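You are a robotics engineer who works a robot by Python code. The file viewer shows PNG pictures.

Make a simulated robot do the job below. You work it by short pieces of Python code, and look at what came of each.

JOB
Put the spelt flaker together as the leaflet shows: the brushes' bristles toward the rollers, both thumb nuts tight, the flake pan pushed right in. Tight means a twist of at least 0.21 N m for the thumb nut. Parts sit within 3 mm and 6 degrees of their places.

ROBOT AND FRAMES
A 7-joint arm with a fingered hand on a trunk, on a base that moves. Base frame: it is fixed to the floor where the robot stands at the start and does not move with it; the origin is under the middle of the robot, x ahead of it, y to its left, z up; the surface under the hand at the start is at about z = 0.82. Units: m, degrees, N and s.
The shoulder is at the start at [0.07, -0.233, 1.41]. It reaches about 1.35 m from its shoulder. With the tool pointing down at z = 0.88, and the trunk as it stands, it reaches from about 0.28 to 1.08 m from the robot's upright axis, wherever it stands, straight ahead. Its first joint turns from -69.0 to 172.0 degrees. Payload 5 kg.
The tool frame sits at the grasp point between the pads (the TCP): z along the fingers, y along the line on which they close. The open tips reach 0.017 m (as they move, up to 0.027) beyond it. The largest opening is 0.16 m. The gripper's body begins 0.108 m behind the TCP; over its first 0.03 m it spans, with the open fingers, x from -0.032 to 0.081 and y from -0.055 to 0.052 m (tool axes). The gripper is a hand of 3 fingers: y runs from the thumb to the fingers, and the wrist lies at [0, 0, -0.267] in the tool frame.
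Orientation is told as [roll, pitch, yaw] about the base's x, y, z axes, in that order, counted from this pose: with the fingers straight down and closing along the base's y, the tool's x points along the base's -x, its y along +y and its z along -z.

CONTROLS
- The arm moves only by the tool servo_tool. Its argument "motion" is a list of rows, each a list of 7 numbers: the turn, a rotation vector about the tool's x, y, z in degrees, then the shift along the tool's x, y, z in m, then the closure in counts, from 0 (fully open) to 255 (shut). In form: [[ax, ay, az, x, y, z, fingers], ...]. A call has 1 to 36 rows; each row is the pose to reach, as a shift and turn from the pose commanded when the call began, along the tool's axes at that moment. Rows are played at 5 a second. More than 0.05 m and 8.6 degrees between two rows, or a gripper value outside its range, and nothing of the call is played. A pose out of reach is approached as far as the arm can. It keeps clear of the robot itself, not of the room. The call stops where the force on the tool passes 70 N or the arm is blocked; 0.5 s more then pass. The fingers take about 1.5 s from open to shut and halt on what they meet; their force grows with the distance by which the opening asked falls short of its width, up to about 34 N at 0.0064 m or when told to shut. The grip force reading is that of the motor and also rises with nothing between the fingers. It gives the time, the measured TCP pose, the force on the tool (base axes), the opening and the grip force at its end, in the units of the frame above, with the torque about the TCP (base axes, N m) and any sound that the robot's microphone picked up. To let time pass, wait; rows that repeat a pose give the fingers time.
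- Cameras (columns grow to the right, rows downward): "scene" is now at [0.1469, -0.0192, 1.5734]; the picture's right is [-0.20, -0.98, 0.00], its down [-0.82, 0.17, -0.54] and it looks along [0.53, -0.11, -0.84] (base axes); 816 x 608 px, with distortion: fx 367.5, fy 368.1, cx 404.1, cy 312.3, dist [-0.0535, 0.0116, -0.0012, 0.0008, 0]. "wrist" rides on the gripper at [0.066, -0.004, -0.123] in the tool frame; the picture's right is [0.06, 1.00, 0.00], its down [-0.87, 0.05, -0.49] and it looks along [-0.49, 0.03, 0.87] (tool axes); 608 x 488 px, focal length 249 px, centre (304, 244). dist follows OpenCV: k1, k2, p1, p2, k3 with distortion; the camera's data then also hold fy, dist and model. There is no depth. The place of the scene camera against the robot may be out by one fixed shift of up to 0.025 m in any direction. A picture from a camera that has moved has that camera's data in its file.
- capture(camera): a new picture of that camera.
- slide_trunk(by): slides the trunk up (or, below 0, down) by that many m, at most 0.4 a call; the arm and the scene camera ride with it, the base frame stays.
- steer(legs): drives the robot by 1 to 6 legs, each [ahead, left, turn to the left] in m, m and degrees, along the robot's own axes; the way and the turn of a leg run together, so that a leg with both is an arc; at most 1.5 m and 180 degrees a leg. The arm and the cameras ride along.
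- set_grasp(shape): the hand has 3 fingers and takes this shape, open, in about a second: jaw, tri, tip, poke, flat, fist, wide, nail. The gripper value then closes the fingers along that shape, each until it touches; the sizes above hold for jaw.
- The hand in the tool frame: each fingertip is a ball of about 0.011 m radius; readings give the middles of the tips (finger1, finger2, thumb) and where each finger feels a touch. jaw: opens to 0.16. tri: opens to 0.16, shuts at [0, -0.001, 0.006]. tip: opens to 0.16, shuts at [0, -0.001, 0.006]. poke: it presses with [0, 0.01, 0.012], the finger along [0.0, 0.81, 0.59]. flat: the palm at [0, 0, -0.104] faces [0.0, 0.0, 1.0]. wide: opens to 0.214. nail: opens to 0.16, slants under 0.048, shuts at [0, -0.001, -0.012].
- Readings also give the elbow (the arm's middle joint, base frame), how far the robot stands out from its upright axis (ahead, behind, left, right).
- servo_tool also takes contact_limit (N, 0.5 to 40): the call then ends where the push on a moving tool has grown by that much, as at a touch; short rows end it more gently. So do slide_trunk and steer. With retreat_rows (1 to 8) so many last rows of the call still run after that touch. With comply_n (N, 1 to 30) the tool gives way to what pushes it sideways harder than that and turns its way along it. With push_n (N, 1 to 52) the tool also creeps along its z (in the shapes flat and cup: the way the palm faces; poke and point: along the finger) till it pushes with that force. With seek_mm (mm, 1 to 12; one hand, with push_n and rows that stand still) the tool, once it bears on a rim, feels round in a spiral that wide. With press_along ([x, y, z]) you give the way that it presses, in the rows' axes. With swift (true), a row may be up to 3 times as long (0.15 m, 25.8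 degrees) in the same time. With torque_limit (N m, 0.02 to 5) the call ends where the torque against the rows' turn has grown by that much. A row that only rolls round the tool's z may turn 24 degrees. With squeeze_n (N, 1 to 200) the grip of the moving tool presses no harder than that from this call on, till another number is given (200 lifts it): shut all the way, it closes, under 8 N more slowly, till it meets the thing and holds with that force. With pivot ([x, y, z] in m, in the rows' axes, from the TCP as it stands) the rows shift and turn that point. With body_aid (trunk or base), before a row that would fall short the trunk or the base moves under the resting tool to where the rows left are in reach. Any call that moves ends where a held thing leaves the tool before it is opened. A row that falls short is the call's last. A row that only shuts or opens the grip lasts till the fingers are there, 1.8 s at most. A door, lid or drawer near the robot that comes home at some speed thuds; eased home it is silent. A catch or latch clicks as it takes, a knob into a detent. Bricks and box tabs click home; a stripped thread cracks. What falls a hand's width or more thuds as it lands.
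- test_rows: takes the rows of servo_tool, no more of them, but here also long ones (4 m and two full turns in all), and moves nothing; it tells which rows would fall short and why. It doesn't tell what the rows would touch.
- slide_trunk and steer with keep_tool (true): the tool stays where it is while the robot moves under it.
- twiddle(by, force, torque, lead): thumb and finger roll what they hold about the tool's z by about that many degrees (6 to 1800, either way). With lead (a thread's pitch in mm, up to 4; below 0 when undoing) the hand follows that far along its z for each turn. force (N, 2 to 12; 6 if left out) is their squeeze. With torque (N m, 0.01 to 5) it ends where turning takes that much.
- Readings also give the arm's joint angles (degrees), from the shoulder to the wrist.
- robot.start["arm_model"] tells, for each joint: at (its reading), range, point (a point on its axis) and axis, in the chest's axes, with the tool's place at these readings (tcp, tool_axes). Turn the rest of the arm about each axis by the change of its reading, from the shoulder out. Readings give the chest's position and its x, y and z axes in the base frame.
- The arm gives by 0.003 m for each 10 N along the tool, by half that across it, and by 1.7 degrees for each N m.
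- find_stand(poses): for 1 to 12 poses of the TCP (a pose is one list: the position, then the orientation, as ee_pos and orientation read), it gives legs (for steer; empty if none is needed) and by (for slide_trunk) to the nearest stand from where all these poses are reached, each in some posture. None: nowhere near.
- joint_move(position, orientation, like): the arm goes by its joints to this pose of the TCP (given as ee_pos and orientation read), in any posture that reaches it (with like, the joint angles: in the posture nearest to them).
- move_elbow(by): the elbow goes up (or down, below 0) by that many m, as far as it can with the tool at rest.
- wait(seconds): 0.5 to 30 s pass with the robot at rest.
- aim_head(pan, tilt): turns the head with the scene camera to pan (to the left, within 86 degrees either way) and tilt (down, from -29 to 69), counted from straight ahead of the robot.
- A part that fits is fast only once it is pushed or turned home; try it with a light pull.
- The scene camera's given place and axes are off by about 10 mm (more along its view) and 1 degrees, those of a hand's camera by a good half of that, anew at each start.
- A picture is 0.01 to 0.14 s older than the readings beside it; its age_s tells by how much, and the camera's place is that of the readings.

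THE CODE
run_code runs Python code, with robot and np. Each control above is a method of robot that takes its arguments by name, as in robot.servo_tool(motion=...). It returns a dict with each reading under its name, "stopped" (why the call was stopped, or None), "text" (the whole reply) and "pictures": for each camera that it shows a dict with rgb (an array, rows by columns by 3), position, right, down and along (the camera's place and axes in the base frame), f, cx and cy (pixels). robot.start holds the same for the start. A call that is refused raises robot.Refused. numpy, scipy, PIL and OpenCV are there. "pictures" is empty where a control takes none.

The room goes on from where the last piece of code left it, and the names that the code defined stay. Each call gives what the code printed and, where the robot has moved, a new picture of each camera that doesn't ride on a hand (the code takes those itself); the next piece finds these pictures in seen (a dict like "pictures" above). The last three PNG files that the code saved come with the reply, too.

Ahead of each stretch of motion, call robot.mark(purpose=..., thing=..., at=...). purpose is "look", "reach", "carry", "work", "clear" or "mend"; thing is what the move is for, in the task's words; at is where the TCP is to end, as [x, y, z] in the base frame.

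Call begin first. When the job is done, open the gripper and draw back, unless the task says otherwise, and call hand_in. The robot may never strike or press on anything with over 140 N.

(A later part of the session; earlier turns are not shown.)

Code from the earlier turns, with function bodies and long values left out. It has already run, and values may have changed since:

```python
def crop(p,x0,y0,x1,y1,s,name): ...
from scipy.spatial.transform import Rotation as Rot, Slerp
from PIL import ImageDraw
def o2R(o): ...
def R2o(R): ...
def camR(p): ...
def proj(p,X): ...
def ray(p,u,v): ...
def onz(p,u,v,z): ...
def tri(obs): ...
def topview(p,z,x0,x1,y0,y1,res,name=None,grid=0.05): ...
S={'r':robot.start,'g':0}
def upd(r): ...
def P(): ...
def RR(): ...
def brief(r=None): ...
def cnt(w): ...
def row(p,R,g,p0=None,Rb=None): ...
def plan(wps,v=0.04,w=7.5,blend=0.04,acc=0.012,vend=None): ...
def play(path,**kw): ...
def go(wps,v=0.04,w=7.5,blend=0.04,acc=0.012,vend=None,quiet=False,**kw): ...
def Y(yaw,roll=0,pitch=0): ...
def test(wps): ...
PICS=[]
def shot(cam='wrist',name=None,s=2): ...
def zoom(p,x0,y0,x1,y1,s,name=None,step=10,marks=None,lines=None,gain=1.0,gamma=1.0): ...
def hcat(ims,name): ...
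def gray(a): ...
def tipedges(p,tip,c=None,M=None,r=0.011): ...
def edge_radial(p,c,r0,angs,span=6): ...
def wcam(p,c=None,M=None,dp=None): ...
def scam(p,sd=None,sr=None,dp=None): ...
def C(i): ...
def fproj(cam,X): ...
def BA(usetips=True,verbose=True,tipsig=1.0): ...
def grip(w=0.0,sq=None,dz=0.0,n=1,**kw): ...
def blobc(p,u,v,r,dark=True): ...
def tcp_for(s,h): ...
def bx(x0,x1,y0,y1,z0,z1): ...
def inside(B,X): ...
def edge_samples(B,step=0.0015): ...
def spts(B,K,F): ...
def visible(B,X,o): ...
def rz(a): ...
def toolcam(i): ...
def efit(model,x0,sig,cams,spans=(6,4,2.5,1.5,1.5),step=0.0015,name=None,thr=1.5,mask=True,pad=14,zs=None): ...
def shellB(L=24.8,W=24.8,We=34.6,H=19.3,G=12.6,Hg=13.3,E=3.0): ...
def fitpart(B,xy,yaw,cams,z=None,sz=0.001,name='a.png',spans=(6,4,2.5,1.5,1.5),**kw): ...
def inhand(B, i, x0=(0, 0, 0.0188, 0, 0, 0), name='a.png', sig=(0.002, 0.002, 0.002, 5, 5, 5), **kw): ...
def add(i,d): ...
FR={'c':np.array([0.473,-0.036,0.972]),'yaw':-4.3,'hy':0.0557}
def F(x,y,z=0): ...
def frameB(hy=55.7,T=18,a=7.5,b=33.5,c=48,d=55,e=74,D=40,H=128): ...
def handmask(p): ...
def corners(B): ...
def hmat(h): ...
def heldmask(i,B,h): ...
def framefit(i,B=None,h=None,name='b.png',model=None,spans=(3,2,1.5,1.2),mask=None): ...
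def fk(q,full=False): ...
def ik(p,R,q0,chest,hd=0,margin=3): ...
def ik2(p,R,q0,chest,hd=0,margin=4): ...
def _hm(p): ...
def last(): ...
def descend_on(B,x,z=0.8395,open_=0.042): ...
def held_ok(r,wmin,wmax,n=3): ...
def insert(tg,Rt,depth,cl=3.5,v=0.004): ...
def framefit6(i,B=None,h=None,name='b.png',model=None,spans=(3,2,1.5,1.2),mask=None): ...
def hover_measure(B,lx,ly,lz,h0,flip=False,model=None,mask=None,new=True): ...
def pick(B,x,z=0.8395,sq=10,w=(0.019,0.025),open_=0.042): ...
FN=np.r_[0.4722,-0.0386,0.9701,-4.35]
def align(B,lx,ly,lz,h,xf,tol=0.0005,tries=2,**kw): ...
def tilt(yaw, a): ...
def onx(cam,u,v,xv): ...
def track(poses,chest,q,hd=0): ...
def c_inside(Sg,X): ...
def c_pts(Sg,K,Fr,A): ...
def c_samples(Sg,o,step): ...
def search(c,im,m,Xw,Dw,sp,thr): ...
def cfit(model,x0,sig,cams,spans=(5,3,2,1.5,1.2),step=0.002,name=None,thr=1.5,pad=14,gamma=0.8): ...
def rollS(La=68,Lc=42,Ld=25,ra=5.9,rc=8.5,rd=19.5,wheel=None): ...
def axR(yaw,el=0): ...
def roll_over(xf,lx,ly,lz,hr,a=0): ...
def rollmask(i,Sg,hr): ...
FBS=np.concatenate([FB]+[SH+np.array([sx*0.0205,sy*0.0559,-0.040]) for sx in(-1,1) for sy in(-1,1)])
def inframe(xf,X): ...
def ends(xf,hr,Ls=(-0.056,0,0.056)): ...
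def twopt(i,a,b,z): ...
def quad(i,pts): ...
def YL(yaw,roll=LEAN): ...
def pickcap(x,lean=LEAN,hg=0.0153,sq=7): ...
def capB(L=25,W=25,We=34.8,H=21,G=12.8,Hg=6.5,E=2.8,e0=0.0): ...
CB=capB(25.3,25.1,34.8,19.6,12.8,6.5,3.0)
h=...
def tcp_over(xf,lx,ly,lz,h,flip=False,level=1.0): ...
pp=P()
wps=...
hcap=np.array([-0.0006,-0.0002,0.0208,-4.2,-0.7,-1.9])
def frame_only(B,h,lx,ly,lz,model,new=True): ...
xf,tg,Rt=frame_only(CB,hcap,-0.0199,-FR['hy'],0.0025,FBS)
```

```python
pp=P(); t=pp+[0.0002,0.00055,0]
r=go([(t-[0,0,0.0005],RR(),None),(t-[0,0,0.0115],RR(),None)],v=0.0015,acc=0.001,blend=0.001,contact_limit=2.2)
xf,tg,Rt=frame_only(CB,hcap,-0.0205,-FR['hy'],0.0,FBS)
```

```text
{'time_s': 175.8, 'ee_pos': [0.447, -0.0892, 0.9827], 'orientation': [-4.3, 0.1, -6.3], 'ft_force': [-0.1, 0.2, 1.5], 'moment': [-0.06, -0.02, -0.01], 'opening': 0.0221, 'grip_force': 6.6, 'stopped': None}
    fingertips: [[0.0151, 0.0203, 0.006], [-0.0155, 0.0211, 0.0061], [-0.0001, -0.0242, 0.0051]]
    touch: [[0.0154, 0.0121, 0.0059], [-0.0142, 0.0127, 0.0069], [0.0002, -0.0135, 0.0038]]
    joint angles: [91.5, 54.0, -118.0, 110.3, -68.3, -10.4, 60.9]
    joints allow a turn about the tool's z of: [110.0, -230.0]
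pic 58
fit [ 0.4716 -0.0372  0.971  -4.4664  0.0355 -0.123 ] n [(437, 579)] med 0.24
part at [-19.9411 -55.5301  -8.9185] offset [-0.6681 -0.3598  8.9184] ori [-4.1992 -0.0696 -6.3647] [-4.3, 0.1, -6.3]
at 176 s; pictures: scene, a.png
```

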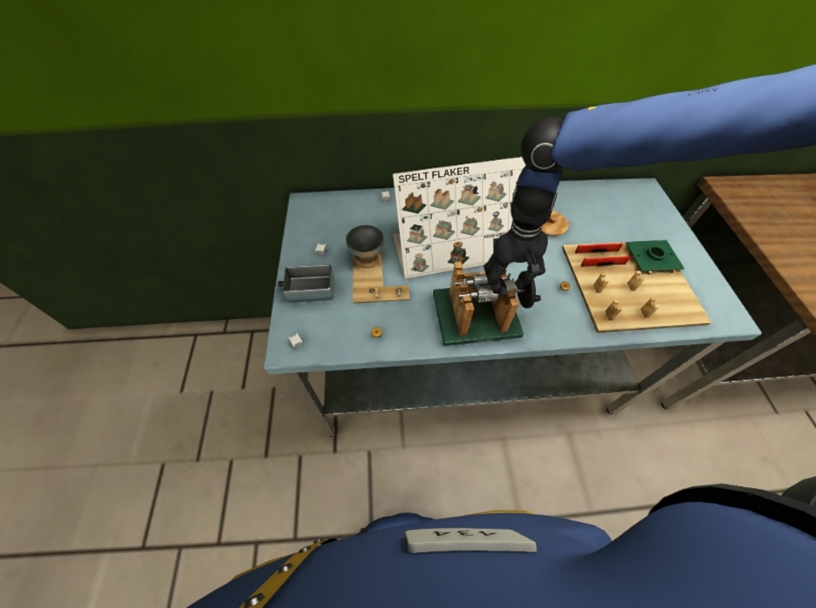

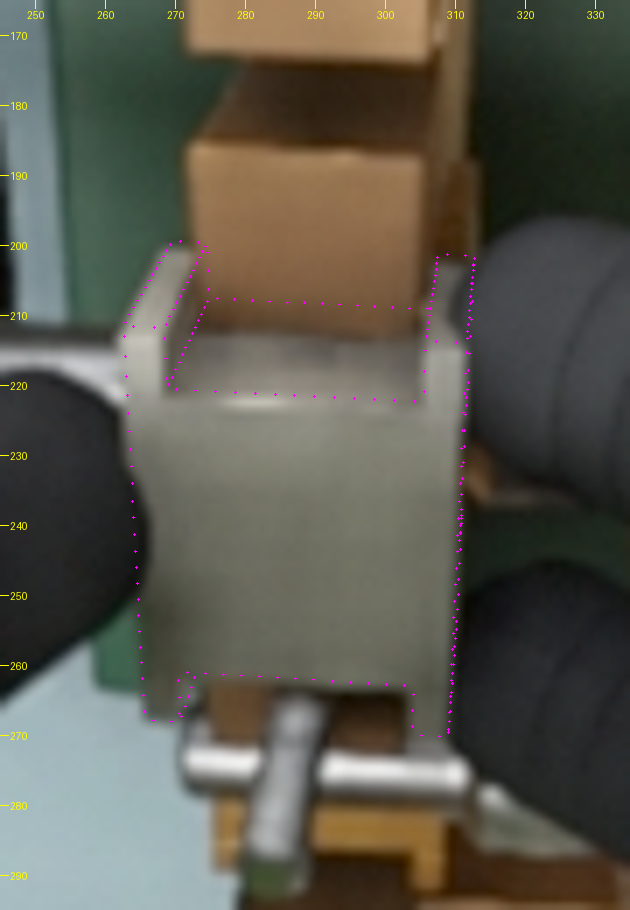

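```python
robot.mark(purpose="clear",thing="bearing cap",at=[0.447,-0.089,1.04])
def release_cap(w=0.0295,up=0.0015):
    pp=P(); g=cnt(w)
    r=upd(robot.servo_tool(motion=[row(pp+[0,0,up],RR(),g)]*3)); S['g']=g; brief()
    shot('wrist'); zoom(PICS[-1],235,150,345,310,6,'a.png',gamma=0.75)
release_cap()
```

```text
{'time_s': 176.8, 'ee_pos': [0.449, -0.0905, 0.9831], 'orientation': [-4.3, 0.1, -6.3], 'ft_force': [-0.3, 1.0, 1.3], 'moment': [-0.02, 0.03, 0.01], 'opening': 0.0279, 'grip_force': 0.1, 'stopped': None}
    mean force: [0.09, 1.34, 0.53]
    fingertips: [[0.0149, 0.0228, 0.0059], [-0.015, 0.0257, 0.0063], [0.0005, -0.0256, 0.0045]]
    touch: [-, -, [-0.0012, -0.0452, -0.0063]]
    joint angles: [91.6, 54.1, -117.9, 110.3, -68.4, -10.4, 60.9]
    joints allow a turn about the tool's z of: [110.0, -230.0]
pic 59
at 177 s; pictures: scene, a.png
```

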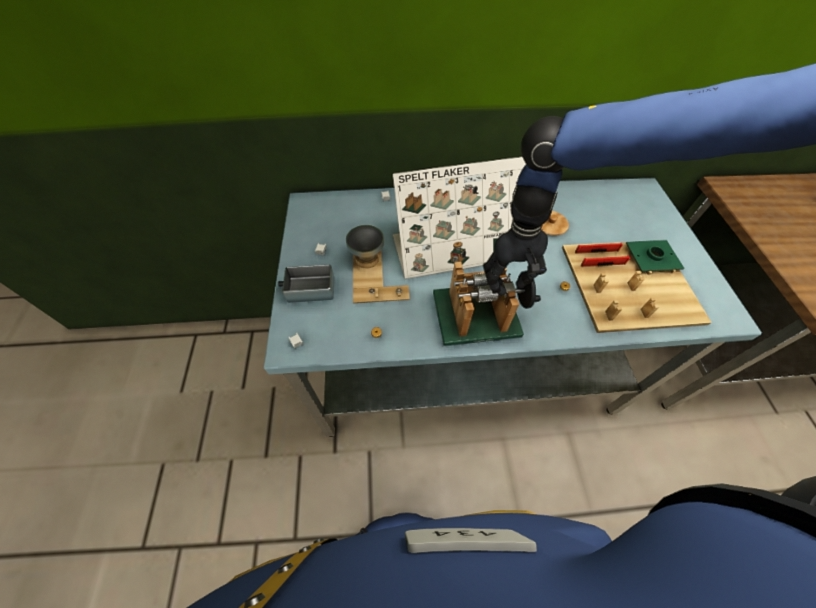

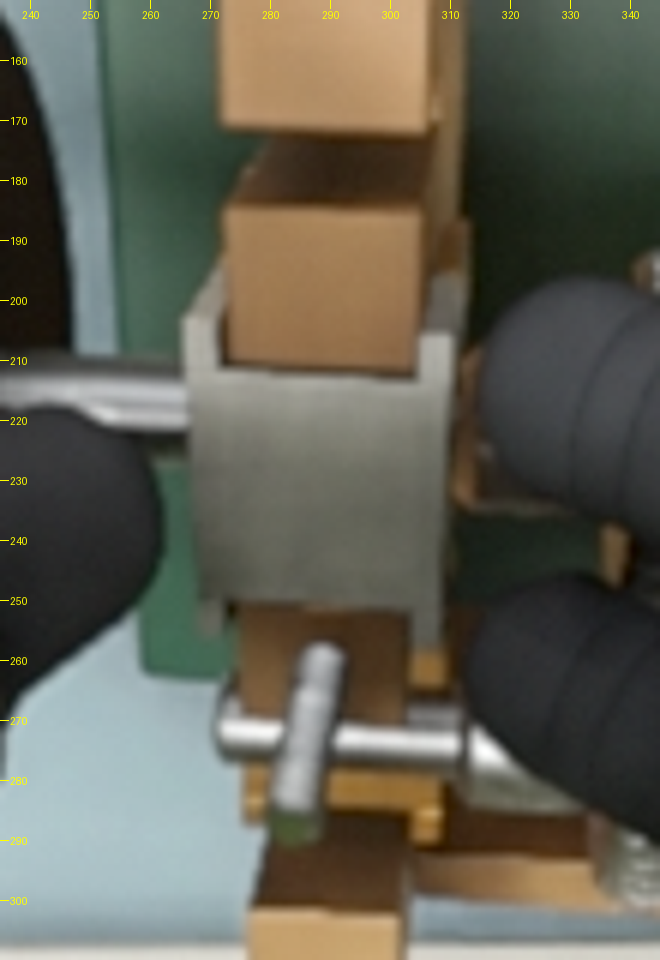

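```python
robot.mark(purpose="reach",thing="bearing cap",at=[0.483,0.464,0.84])
pp=P(); LE=-2.0
wps=[(pp+[0,0.003,0.075],YL(-4,LE),None),([0.47,0.15,1.055],YL(8,LE),cnt(0.042)),([0.483,0.45,0.97],YL(23,LE),None),([0.483,0.4636,0.885],YL(23,LE),None)]
t=robot.test_rows(motion=[row(w[0],w[1],255) for w in wps]+[row([0.483,0.4636,0.838],YL(23,LE),255)]); print(t['text'])
if t['text'].startswith('every'):
    go(wps,v=0.045,w=7.5,acc=0.009,vend=0.007,blend=0.05)
    shot('wrist','b.png')
    x=fitpart(CB,[0.4828,0.4636],23,[C(last())],sz=0,spans=(8,5,3,1.5,1.5))
```

```text
every row is in reach
fingertips at the last pose, as now bent (base frame): [[0.458, 0.479, 0.831], [0.485, 0.492, 0.831], [0.491, 0.44, 0.835]]
{'time_s': 182.2, 'ee_pos': [0.4817, 0.4637, 0.8846], 'orientation': [-2.1, -0.2, 23.3], 'ft_force': [0.2, 0.1, 0.2], 'moment': [-0.03, 0.0, 0.03], 'opening': 0.04, 'grip_force': 0.1, 'stopped': None}
    fingertips: [[0.0155, 0.0316, 0.0058], [-0.0147, 0.0308, 0.0069], [-0.0004, -0.0328, 0.006]]
    joint angles: [81.0, 0.1, -115.1, 83.4, -65.9, -7.7, 60.8]
    joints allow a turn about the tool's z of: [120.0, -250.0]
pic 60
fit [ 0.4832  0.465   0.8205 22.126 ] n [(199, 205)] med 0.22
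at 182 s; pictures: scene, b.png, a.png
```

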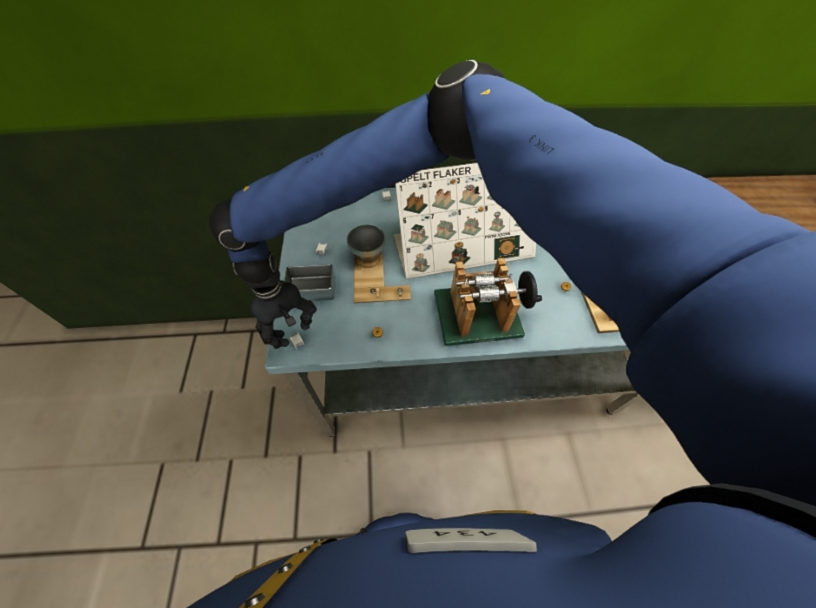

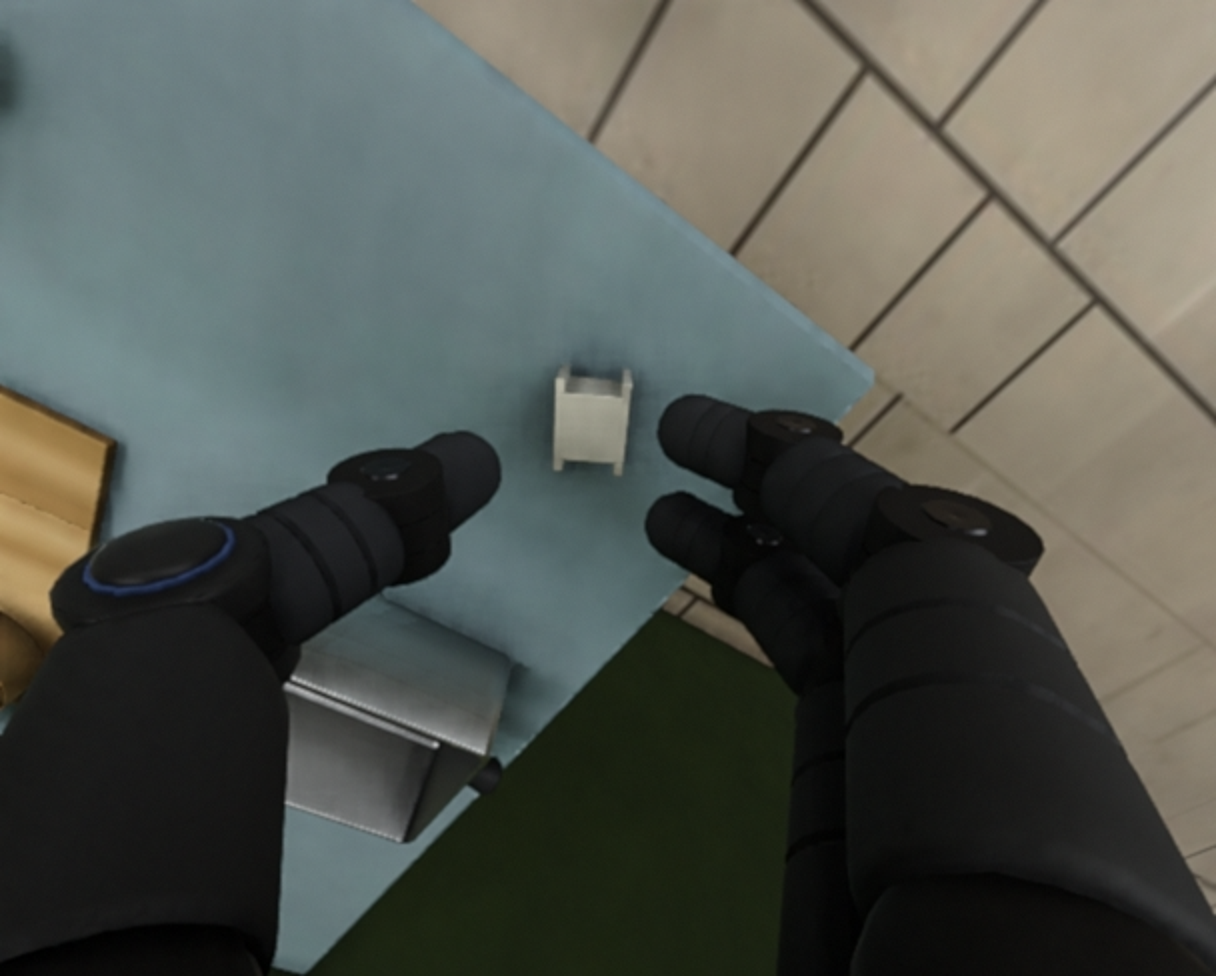

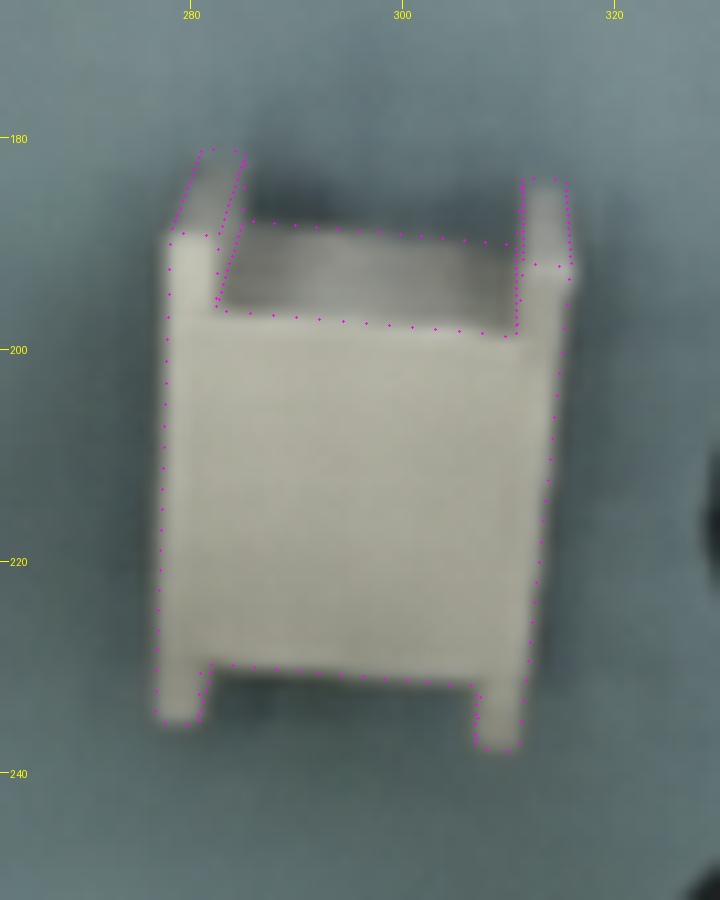

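```python
def smooth_h(h,lean):
    h=np.array(h); 
    # the cap stood level when gripped: trust that for pitch, and move the foot so that the top stays where it was seen
    dp=h[4]*0.6; h[4]-=dp; h[0]-=np.radians(dp)*0.012; return h
def carry_cap(pre,lx,ly):
    global hcap
    tg,Rt=tcp_over(FN,lx,ly,0.006,hcap)
    robot.mark(purpose="carry",thing="bearing cap",at=[float(tg[0]),float(tg[1]),0.982])
    wps=pre(tg,Rt)+[([tg[0],tg[1],1.028],Rt,None),(tg,Rt,None)]
    t=robot.test_rows(motion=[row(w[0],w[1] if w[1] is not None else RR(),255) for w in wps])
    if not t['text'].startswith('every'): print(t['text']); return None
    go(wps,v=0.04,w=7,acc=0.007,vend=0.004,blend=0.05)
    return frame_only(CB,hcap,lx,ly,0.0025,FBC)
FBC=np.concatenate([FBS,CB+np.array([-0.0205,-0.0559,-0.0205])])
h=pickcap(x,lean=LE,hg=0.0148)
if h is not None:
    hcap=smooth_h(h,LE); print(hcap); pp=P()
    xf,tg,Rt=carry_cap(lambda tg,Rt:[([pp[0],pp[1]-0.005,0.91],None,None),([0.465,0.22,1.04],Rt,None),([tg[0],tg[1]+0.01,1.05],Rt,None)],-0.0200,FR['hy'])
```

```text
pic 61
fit [ 0.4834  0.4647  0.8205 21.9326] n [(189, 203)] med 0.35
remaining mm [ 1.0157 -0.438  -1.1313] dyaw -0.2 [0.4, 0.5, 0.2]
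{'time_s': 185.1, 'ee_pos': [0.4821, 0.4659, 0.8417], 'orientation': [-1.8, 0.0, 22.1], 'ft_force': [0.4, 0.4, 0.6], 'moment': [-0.04, -0.02, 0.01], 'opening': 0.0215, 'grip_force': 7.0, 'stopped': None}
    mean force: [0.14, -0.02, -0.19]
    fingertips: [[0.0147, 0.0218, 0.006], [-0.0151, 0.0206, 0.0066], [0.0001, -0.0226, 0.0048]]
    touch: [[0.0149, 0.0128, 0.0055], [-0.0149, 0.0133, 0.006], [0.0003, -0.0117, 0.005]]
    joint angles: [77.7, -0.9, -116.2, 79.2, -64.0, -8.7, 59.0]
    joints allow a turn about the tool's z of: [120.0, -250.0]
pic 62
fit [-0.0004 -0.0003  0.0195 -0.0148 -1.4347  0.7625] n [(131, 149)] med 0.28
before closing [-0.001  -0.0008  0.0214 -1.8     0.0026  0.1674]
[-0.0002 -0.0003  0.0195 -0.0148 -0.5739  0.7625]
{'time_s': 190.6, 'ee_pos': [0.4545, 0.0185, 0.9957], 'orientation': [-0.3, -0.2, -3.9], 'ft_force': [-0.5, -0.2, -0.8], 'moment': [-0.01, 0.0, -0.01], 'opening': 0.0214, 'grip_force': 7.0, 'stopped': None}
    fingertips: [[0.0147, 0.0218, 0.006], [-0.0151, 0.0206, 0.0066], [0.0001, -0.0226, 0.0048]]
    touch: [[0.0147, 0.013, 0.0063], [-0.0145, 0.0132, 0.0057], [0.0001, -0.012, 0.0051]]
    joint angles: [89.8, 47.5, -113.7, 112.6, -68.2, -9.6, 67.3]
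    joints allow a turn about the tool's z of: [110.0, -240.0]
pic 63
fit [ 0.4721 -0.0384  0.9707 -4.3775  0.0332 -0.2703] n [(442, 605)] med 0.29
part at [-21.6099  54.9996   5.5552] offset [ 1.7483  0.6742 -3.0444] ori [-0.0148  0.0001 -3.615 ] [-0.3, -0.2, -3.9]
at 191 s; pictures: scene, a.png
```

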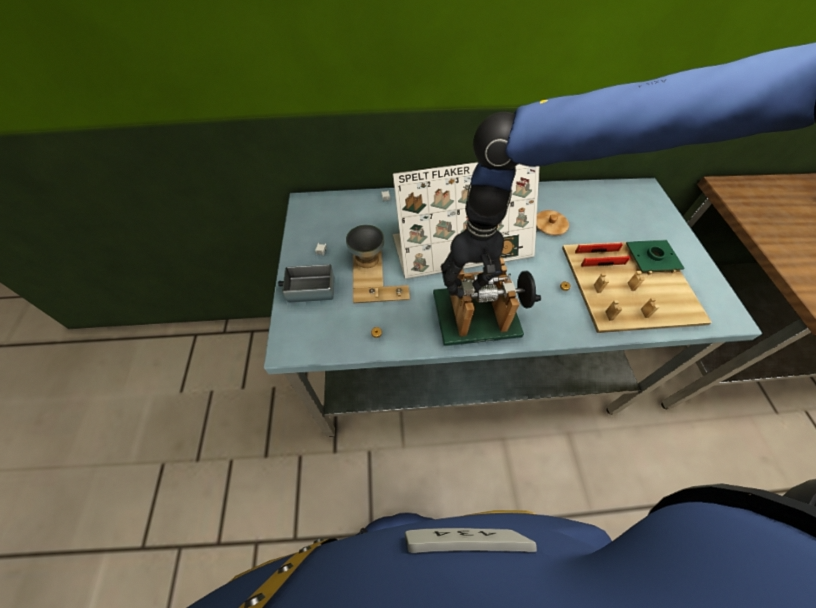

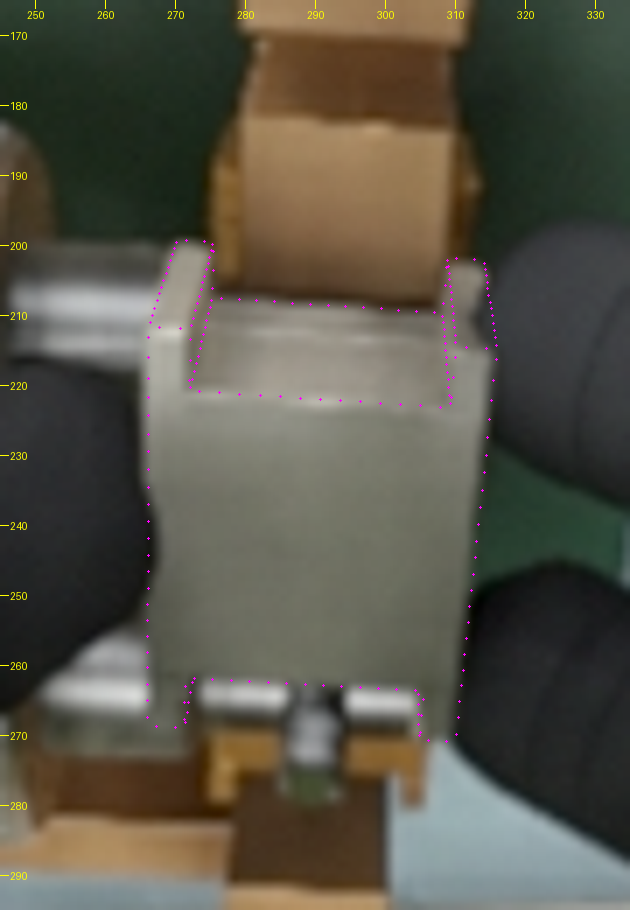

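```python
def seat_cap(lx,ly,depth,xf):
    for k in range(3):
        tg,Rt=tcp_over(xf,lx,ly,0.0025,hcap); ang=np.degrees(Rot.from_matrix(RR().T@Rt).magnitude())
        if np.linalg.norm((tg-P())[:2])<0.0007 and ang<1.2 and P()[2]-tg[2]<0.004: break
        if k==2: print('not aligned'); return None
        go([(tg,Rt if ang>0.8 else RR(),None)],v=0.003,w=1.5,acc=0.0015,quiet=True)
        xf,tg,Rt=frame_only(CB,hcap,lx,ly,0.0025,FBC)
    pp=P(); t=np.array([tg[0],tg[1],pp[2]])
    r=go([(t-[0,0,0.0005],RR(),None),(tg-[0,0,0.0025+depth],RR(),None)],v=0.0015,acc=0.001,blend=0.001,contact_limit=2.2)
    return frame_only(CB,hcap,lx,ly,0.0,FBC)[0]
hcap=np.array([-0.0005,-0.0002,0.0205,-1.2,-0.5,0.76])
xf=seat_cap(-0.0200,FR['hy'],0.009,xf)
```

```text
pic 64
fit [ 0.4722 -0.0383  0.9704 -4.2138  0.1219 -0.347 ] n [(462, 626)] med 0.29
part at [-19.612   56.3677   2.9375] offset [-0.4098 -0.3305 -0.4439] ori [-1.2     0.008  -3.4538] [-0.9, 0.0, -3.5]
{'time_s': 193.7, 'ee_pos': [0.4562, 0.0203, 0.9825], 'orientation': [-0.8, 0.0, -3.5], 'ft_force': [1.8, -0.8, 0.4], 'moment': [-0.02, -0.06, 0.0], 'opening': 0.0214, 'grip_force': 6.7, 'stopped': None}
    fingertips: [[0.0147, 0.0218, 0.006], [-0.0151, 0.0206, 0.0066], [0.0001, -0.0226, 0.0048]]
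    touch: [[0.0152, 0.013, 0.0061], [-0.0152, 0.0125, 0.0064], [0.0, -0.0122, 0.0049]]
    joint angles: [88.8, 46.5, -113.9, 111.5, -68.0, -10.3, 66.9]
    joints allow a turn about the tool's z of: [110.0, -240.0]
pic 65
fit [ 0.4726 -0.0379  0.9708 -4.2476  0.2439 -0.2001] n [(462, 632)] med 0.3
part at [-20.1449  56.3141  -8.9598] offset [ 0.094  -0.3193  8.9545] ori [-1.2     0.008  -3.4876] [-0.8, 0.0, -3.5]
at 194 s; pictures: scene, a.png
```

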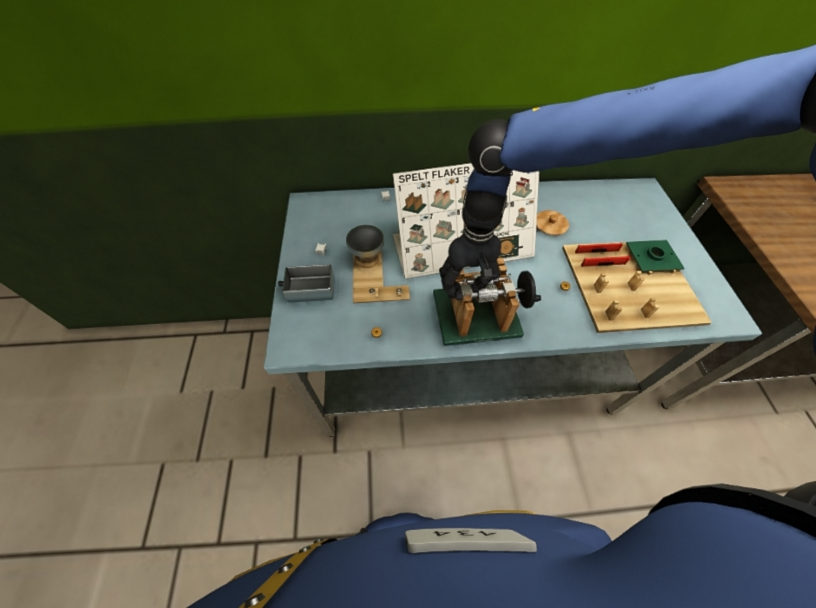

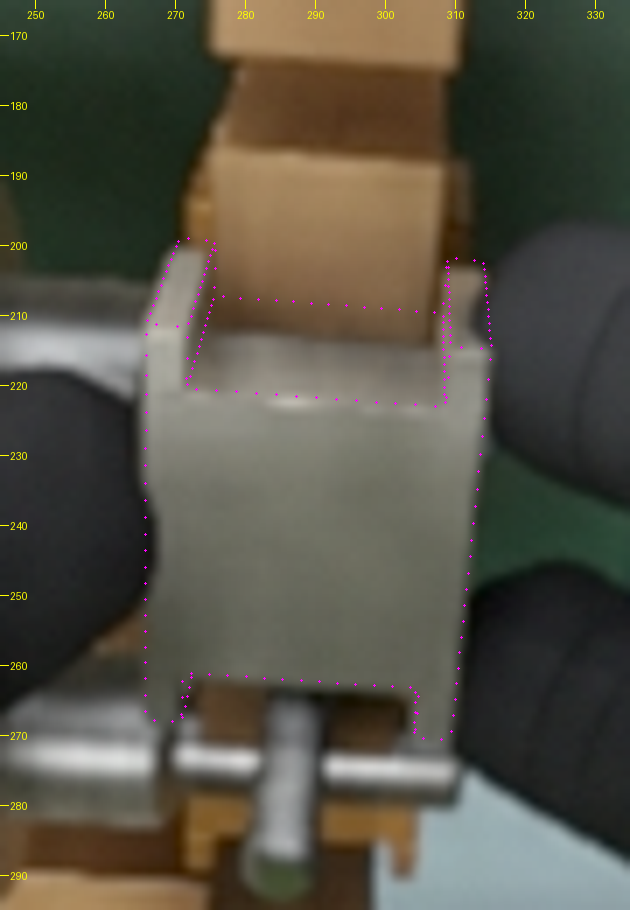

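```python
robot.mark(purpose="clear",thing="bearing cap",at=[0.456,0.02,1.05])
release_cap()
```

```text
{'time_s': 194.6, 'ee_pos': [0.4565, 0.0199, 0.9837], 'orientation': [-0.9, 0.1, -3.5], 'ft_force': [-0.6, 0.0, -0.4], 'moment': [0.01, -0.04, 0.0], 'opening': 0.0275, 'grip_force': 0.0, 'stopped': None}
    mean force: [-0.12, 0.21, -0.3]
    fingertips: [[0.0148, 0.0256, 0.0055], [-0.0149, 0.0246, 0.0065], [0.0008, -0.0263, 0.0047]]
    joint angles: [89.6, 46.3, -114.9, 111.5, -67.6, -9.9, 67.1]
    joints allow a turn about the tool's z of: [110.0, -240.0]
pic 66
at 195 s; pictures: scene, a.png
```

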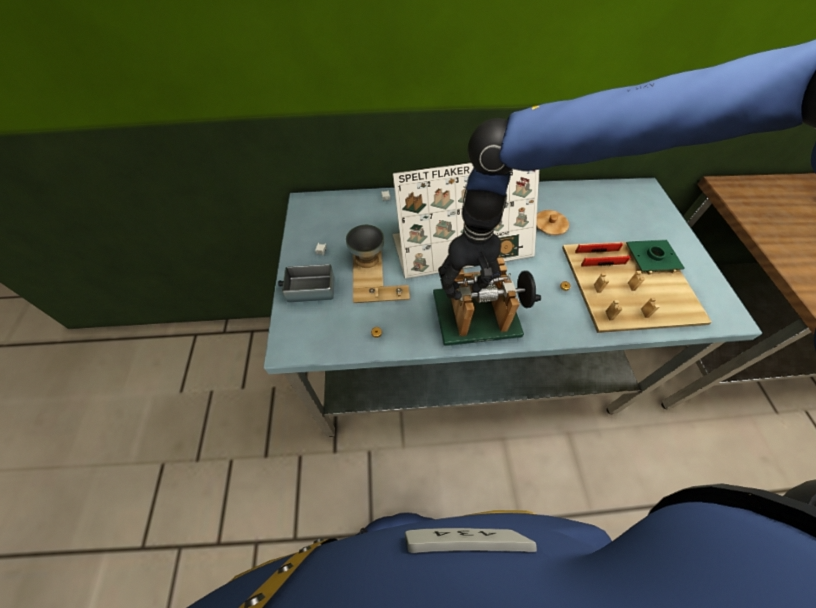

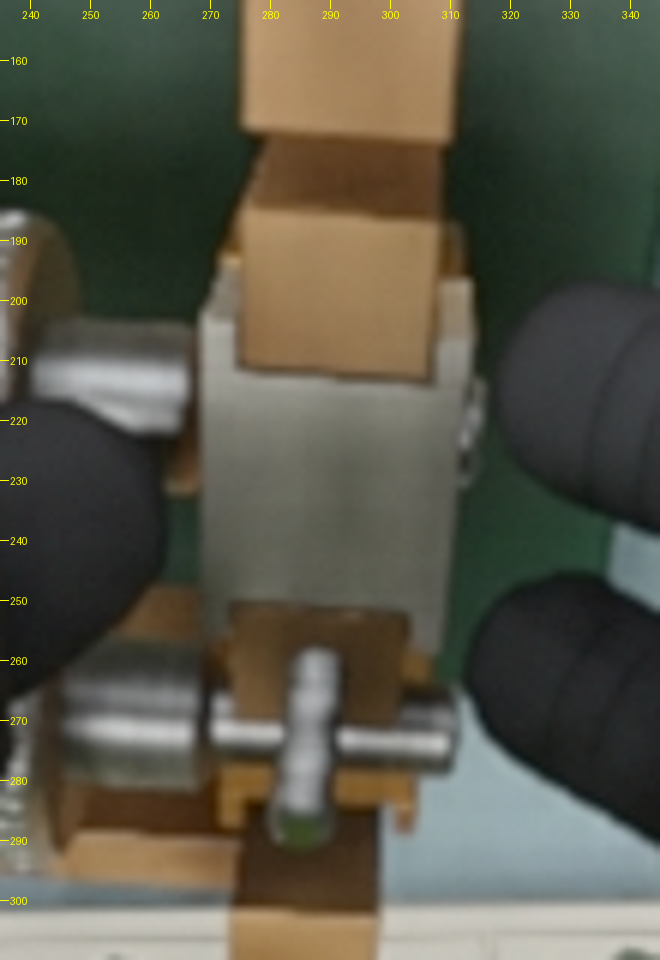

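```python
import inspect
print(P(), S['r'].keys())
```

```text
[0.4565 0.0199 0.9837] dict_keys(['stopped', 'text', 'time_s', 'ee_pos', 'orientation', 'ft_force', 'mean force', 'moment', 'opening', 'grip_force', 'shape', 'fingertips', 'joint angles', 'elbow', "joints allow a turn about the tool's z of", 'trunk travel left (down, up)', 'robot x, y, heading', 'stands out', 'chest position', 'chest axes', 'head pan, tilt', 'pictures'])
at 195 s; pictures: none, as the robot has not moved
```

```python
robot.mark(purpose="clear",thing="bearing cap",at=[0.4565,0.02,1.06])
p=P()
test([([p[0],p[1],1.06],RR()),([0.59,0.34,1.05],YL(-21,LE))])
go([([p[0],p[1],1.06],None,None),([0.50,0.12,1.06],YL(-8,LE),cnt(0.034)),([0.59,0.34,1.03],YL(-21,LE),cnt(0.042))],v=0.04,acc=0.008,blend=0.04)
robot.mark(purpose="reach",thing="bearing cap",at=[0.8009,0.3719,0.835])
r=upd(robot.steer(legs=[[0.2,0,0]])); brief(r); print(r['robot x, y, heading'])
shot('wrist','w.png')
```

```text
every row is in reach
fingertips at the last pose, as now bent (base frame): [[0.584, 0.369, 1.042], [0.612, 0.358, 1.041], [0.58, 0.316, 1.045]]
{'time_s': 198.1, 'ee_pos': [0.5904, 0.3411, 1.0301], 'orientation': [-2.0, 0.0, -20.9], 'ft_force': [0.3, 0.8, -0.4], 'moment': [0.05, -0.02, -0.01], 'opening': 0.0398, 'grip_force': 0.1, 'stopped': None}
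    fingertips: [[0.0151, 0.0316, 0.0074], [-0.0153, 0.0313, 0.0063], [-0.0002, -0.0321, 0.0056]]
    joint angles: [93.7, 11.0, -113.3, 85.9, -69.7, 5.0, 95.9]
    joints allow a turn about the tool's z of: [80.0, -280.0]
{'time_s': 200.3, 'ee_pos': [0.7875, 0.3398, 1.0309], 'orientation': [-2.0, -0.1, -20.9], 'ft_force': [-0.2, -0.2, -0.4], 'moment': [-0.02, -0.04, 0.01], 'opening': 0.0398, 'grip_force': 0.1, 'stopped': None}
    fingertips: [[0.0151, 0.0316, 0.0074], [-0.0153, 0.0313, 0.0063], [-0.0002, -0.0321, 0.0056]]
    joint angles: [93.7, 11.0, -113.2, 86.1, -69.8, 5.0, 96.0]
[0.002, 0.2973, -0.2]
pic 67
at 200 s; pictures: scene, w.png
```

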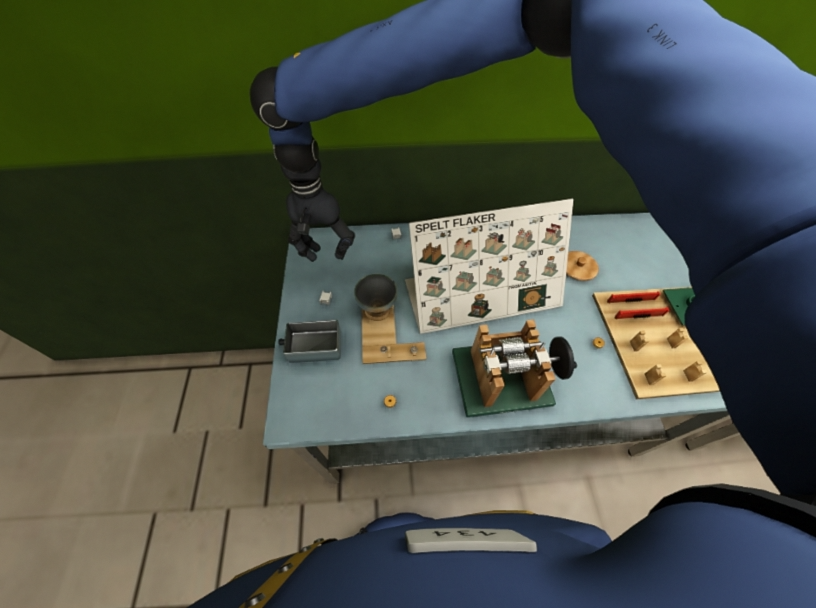

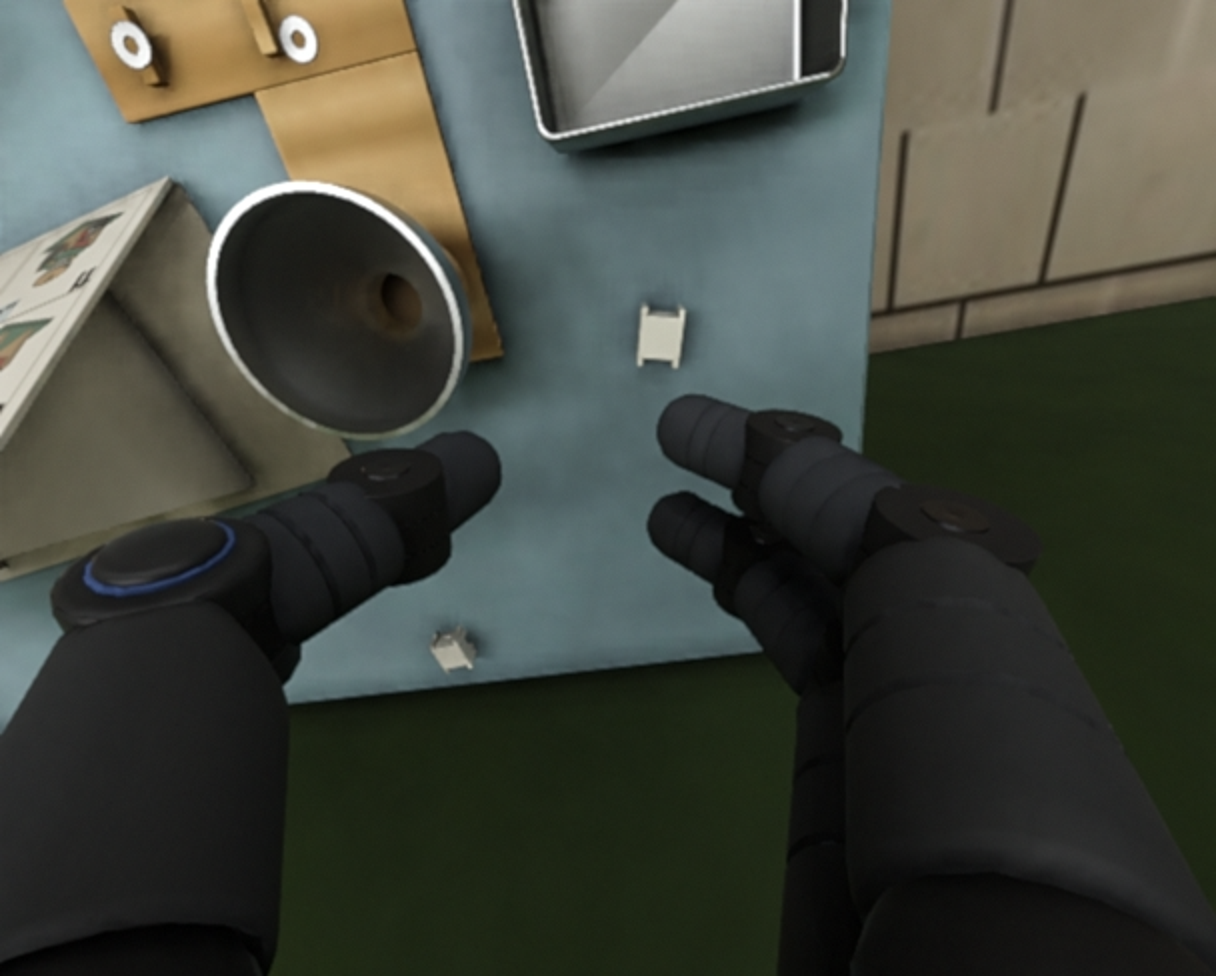

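```python
x=fitpart(CB,(0.8009,0.3719),-21,[C(last())],sz=0,spans=(8,5,3,1.5,1.5))
go([([x[0],x[1],0.96],YL(x[3],LE),None),([x[0],x[1],0.885],YL(x[3],LE),None)],v=0.035,acc=0.008,quiet=True)
shot('wrist'); x=fitpart(CB,x[:2],x[3],[C(last())],sz=0,spans=(8,5,3,1.5,1.5),name='b.png')
h=pickcap(x,lean=LE,hg=0.0148); print(h)
```

```text
fit [  0.8008   0.3731   0.8205 -20.8008] n [(152, 160)] med 0.22
pic 68
fit [  0.8007   0.3744   0.8205 -20.9764] n [(196, 207)] med 0.19
pic 69
fit [  0.8009   0.3728   0.8205 -21.0095] n [(177, 184)] med 0.25
remaining mm [ 0.0502 -0.4694 -0.3313] dyaw -0.0 [0.1, -0.6, -0.9]
{'time_s': 205.3, 'ee_pos': [0.8016, 0.3741, 0.8411], 'orientation': [-2.0, 0.0, -21.0], 'ft_force': [0.1, -0.2, -0.2], 'moment': [-0.02, -0.01, 0.02], 'opening': 0.0212, 'grip_force': 7.5, 'stopped': None}
    mean force: [-0.03, -0.22, 0.15]
    fingertips: [[0.0149, 0.0221, 0.0059], [-0.0148, 0.0213, 0.007], [-0.0005, -0.0211, 0.0048]]
    touch: [[0.0157, 0.0141, 0.0057], [-0.0143, 0.0128, 0.0073], [-0.0003, -0.012, 0.0046]]
    joint angles: [80.5, 3.0, -118.7, 68.4, -61.4, 1.0, 88.9]
    joints allow a turn about the tool's z of: [100.0, -280.0]
pic 70
fit [-0.0004 -0.0002  0.0202  0.3032 -1.6137  1.2411] n [(132, 148)] med 0.18
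before closing [-0.0001 -0.0007  0.0206 -2.     -0.0998  0.0113]
[-0.0004 -0.0002  0.0202  0.3032 -1.6137  1.2411]
at 205 s; pictures: scene, b.png, a.png
```

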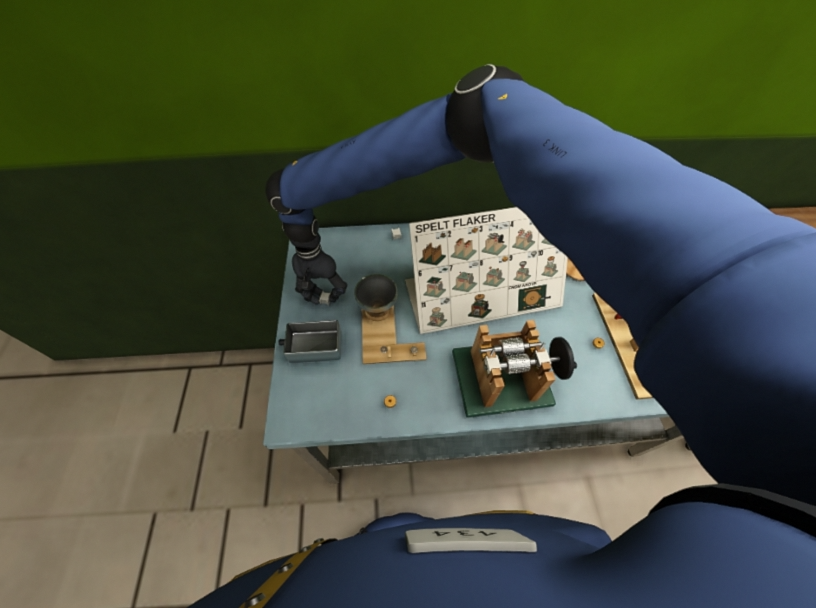

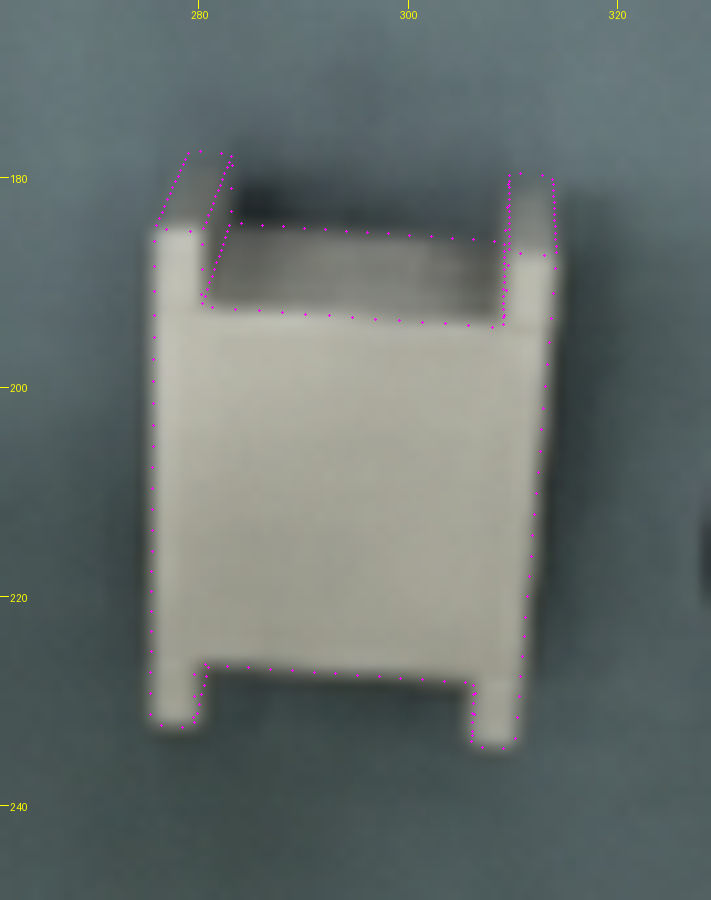

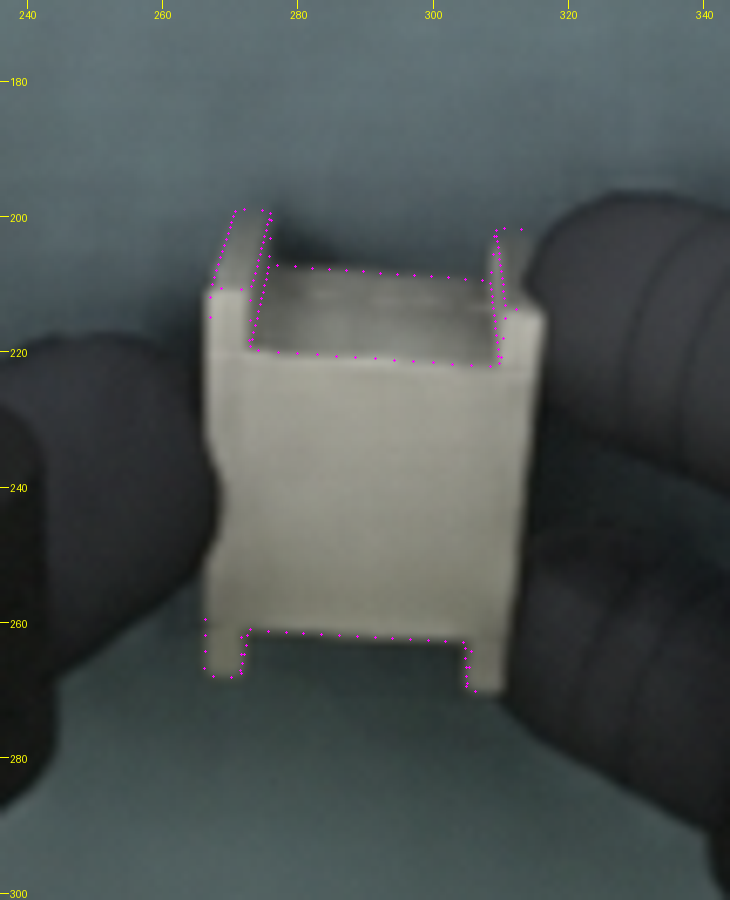

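```python
hcap=smooth_h(h,LE); hcap[2]=0.0205; hcap[0]-=0.0003; hcap[3]-=1.2; print(hcap)
def capat(lx,ly): return CB+np.array([lx,ly,-0.0205])
FBC=np.concatenate([FBC,capat(-0.0205,FR['hy'])])
p=P()
xf,tg,Rt=carry_cap(lambda tg,Rt:[([p[0],p[1],0.93],None,None),([0.68,0.33,1.04],YL(-14,LE),None),([0.55,0.15,1.055],Rt,None),([tg[0],tg[1],1.055],Rt,None)],0.0210,-FR['hy'])
print(xf,tg,P())
```

```text
[-0.0005 -0.0002  0.0205 -0.8968 -0.6455  1.2411]
{'time_s': 211.2, 'ee_pos': [0.4879, -0.0956, 0.9966], 'orientation': [-1.1, -0.1, -3.0], 'ft_force': [0.1, -0.2, 0.2], 'moment': [0.0, -0.01, 0.0], 'opening': 0.0203, 'grip_force': 7.4, 'stopped': None}
    fingertips: [[0.0149, 0.0221, 0.0059], [-0.0155, 0.0214, 0.0077], [-0.0001, -0.0218, 0.0051]]
    touch: [[0.0145, 0.0128, 0.0068], [-0.015, 0.013, 0.0076], [-0.0001, -0.0125, 0.005]]
    joint angles: [92.7, 66.3, -121.7, 129.7, -67.2, -18.2, 62.7]
    joints allow a turn about the tool's z of: [110.0, -230.0]
pic 71
fit [ 0.4721 -0.0383  0.9721 -4.1524  0.0545 -0.502 ] n [(429, 572)] med 0.37
part at [ 20.4603 -56.5284   3.9362] offset [ 0.6309  0.5137 -1.4277] ori [-0.8967  0.0097 -2.9113] [-1.1, -0.1, -3.0]
[ 0.4721 -0.0383  0.9721 -4.1524  0.0545 -0.502 ] [ 0.4885 -0.0951  0.9952] [ 0.4879 -0.0956  0.9966]
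at 211 s; pictures: scene, a.png
```

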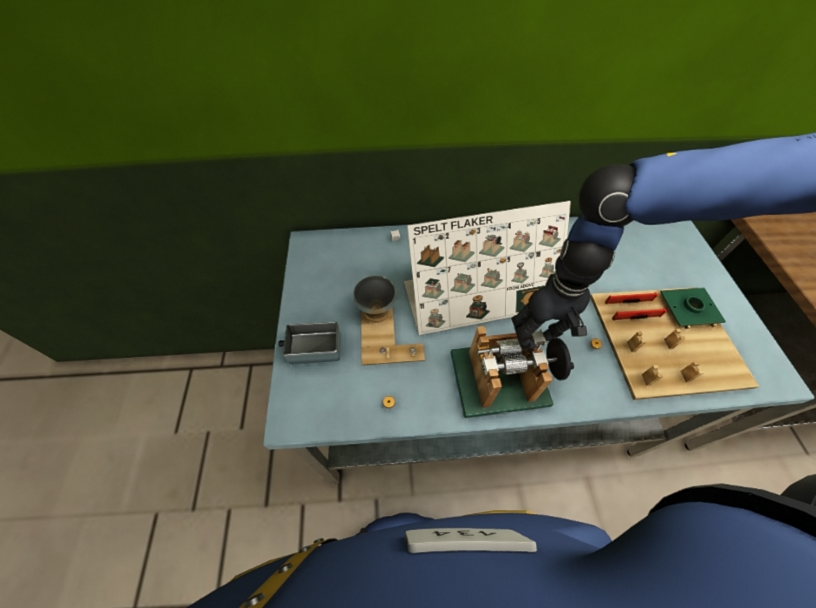

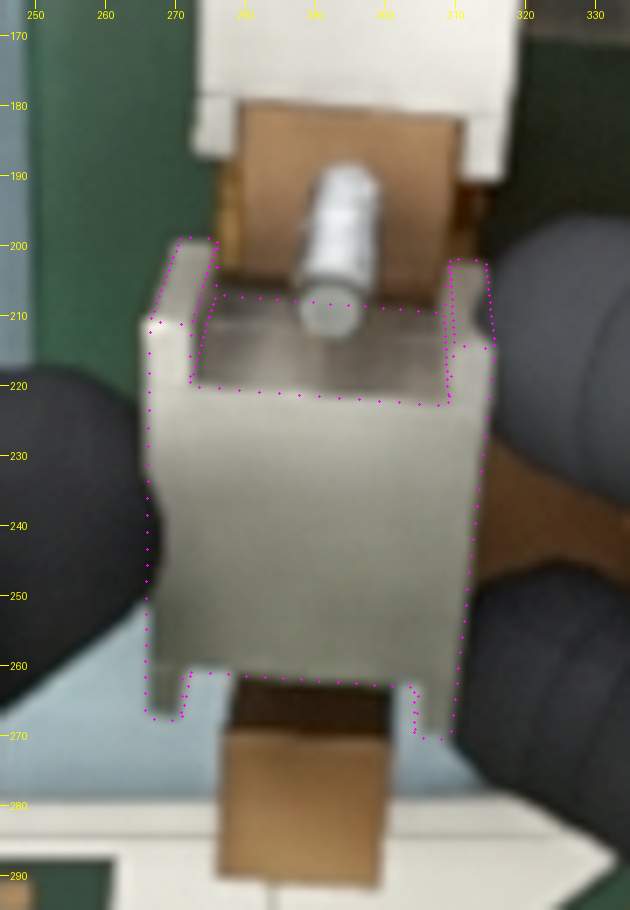

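```python
hcap[0]+=0.0003; hcap[1]-=0.0001
xf=seat_cap(0.0208,-FR['hy'],0.009,xf)
```

```text
pic 72
fit [ 0.4729 -0.0383  0.9714 -4.3215  0.054  -0.3946] n [(432, 566)] med 0.34
part at [ 21.424  -56.2726   2.105 ] offset [-0.5618  0.3434  0.3939] ori [-0.8967  0.0097 -3.0804] [-1.1, -0.1, -3.1]
{'time_s': 213.8, 'ee_pos': [0.4889, -0.0944, 0.9829], 'orientation': [-1.0, 0.0, -3.1], 'ft_force': [0.1, 1.0, 0.9], 'moment': [0.02, -0.02, -0.04], 'opening': 0.0203, 'grip_force': 6.3, 'stopped': None}
    fingertips: [[0.0149, 0.0221, 0.0059], [-0.0155, 0.0214, 0.0077], [-0.0001, -0.0218, 0.0051]]
    touch: [[0.0156, 0.0125, 0.0058], [-0.0149, 0.0127, 0.0067], [-0.0007, -0.0116, 0.005]]
    joint angles: [91.4, 66.0, -121.8, 128.8, -66.0, -19.1, 61.9]
    joints allow a turn about the tool's z of: [110.0, -230.0]
pic 73
fit [ 0.4731 -0.037   0.9714 -4.2753 -0.0211  0.0936] n [(392, 562)] med 0.32
part at [ 20.1779 -56.6767  -8.9471] offset [0.6936 0.6942 8.9469] ori [-0.8967  0.0097 -3.0342] [-1.0, 0.0, -3.1]
at 214 s; pictures: scene, a.png
```

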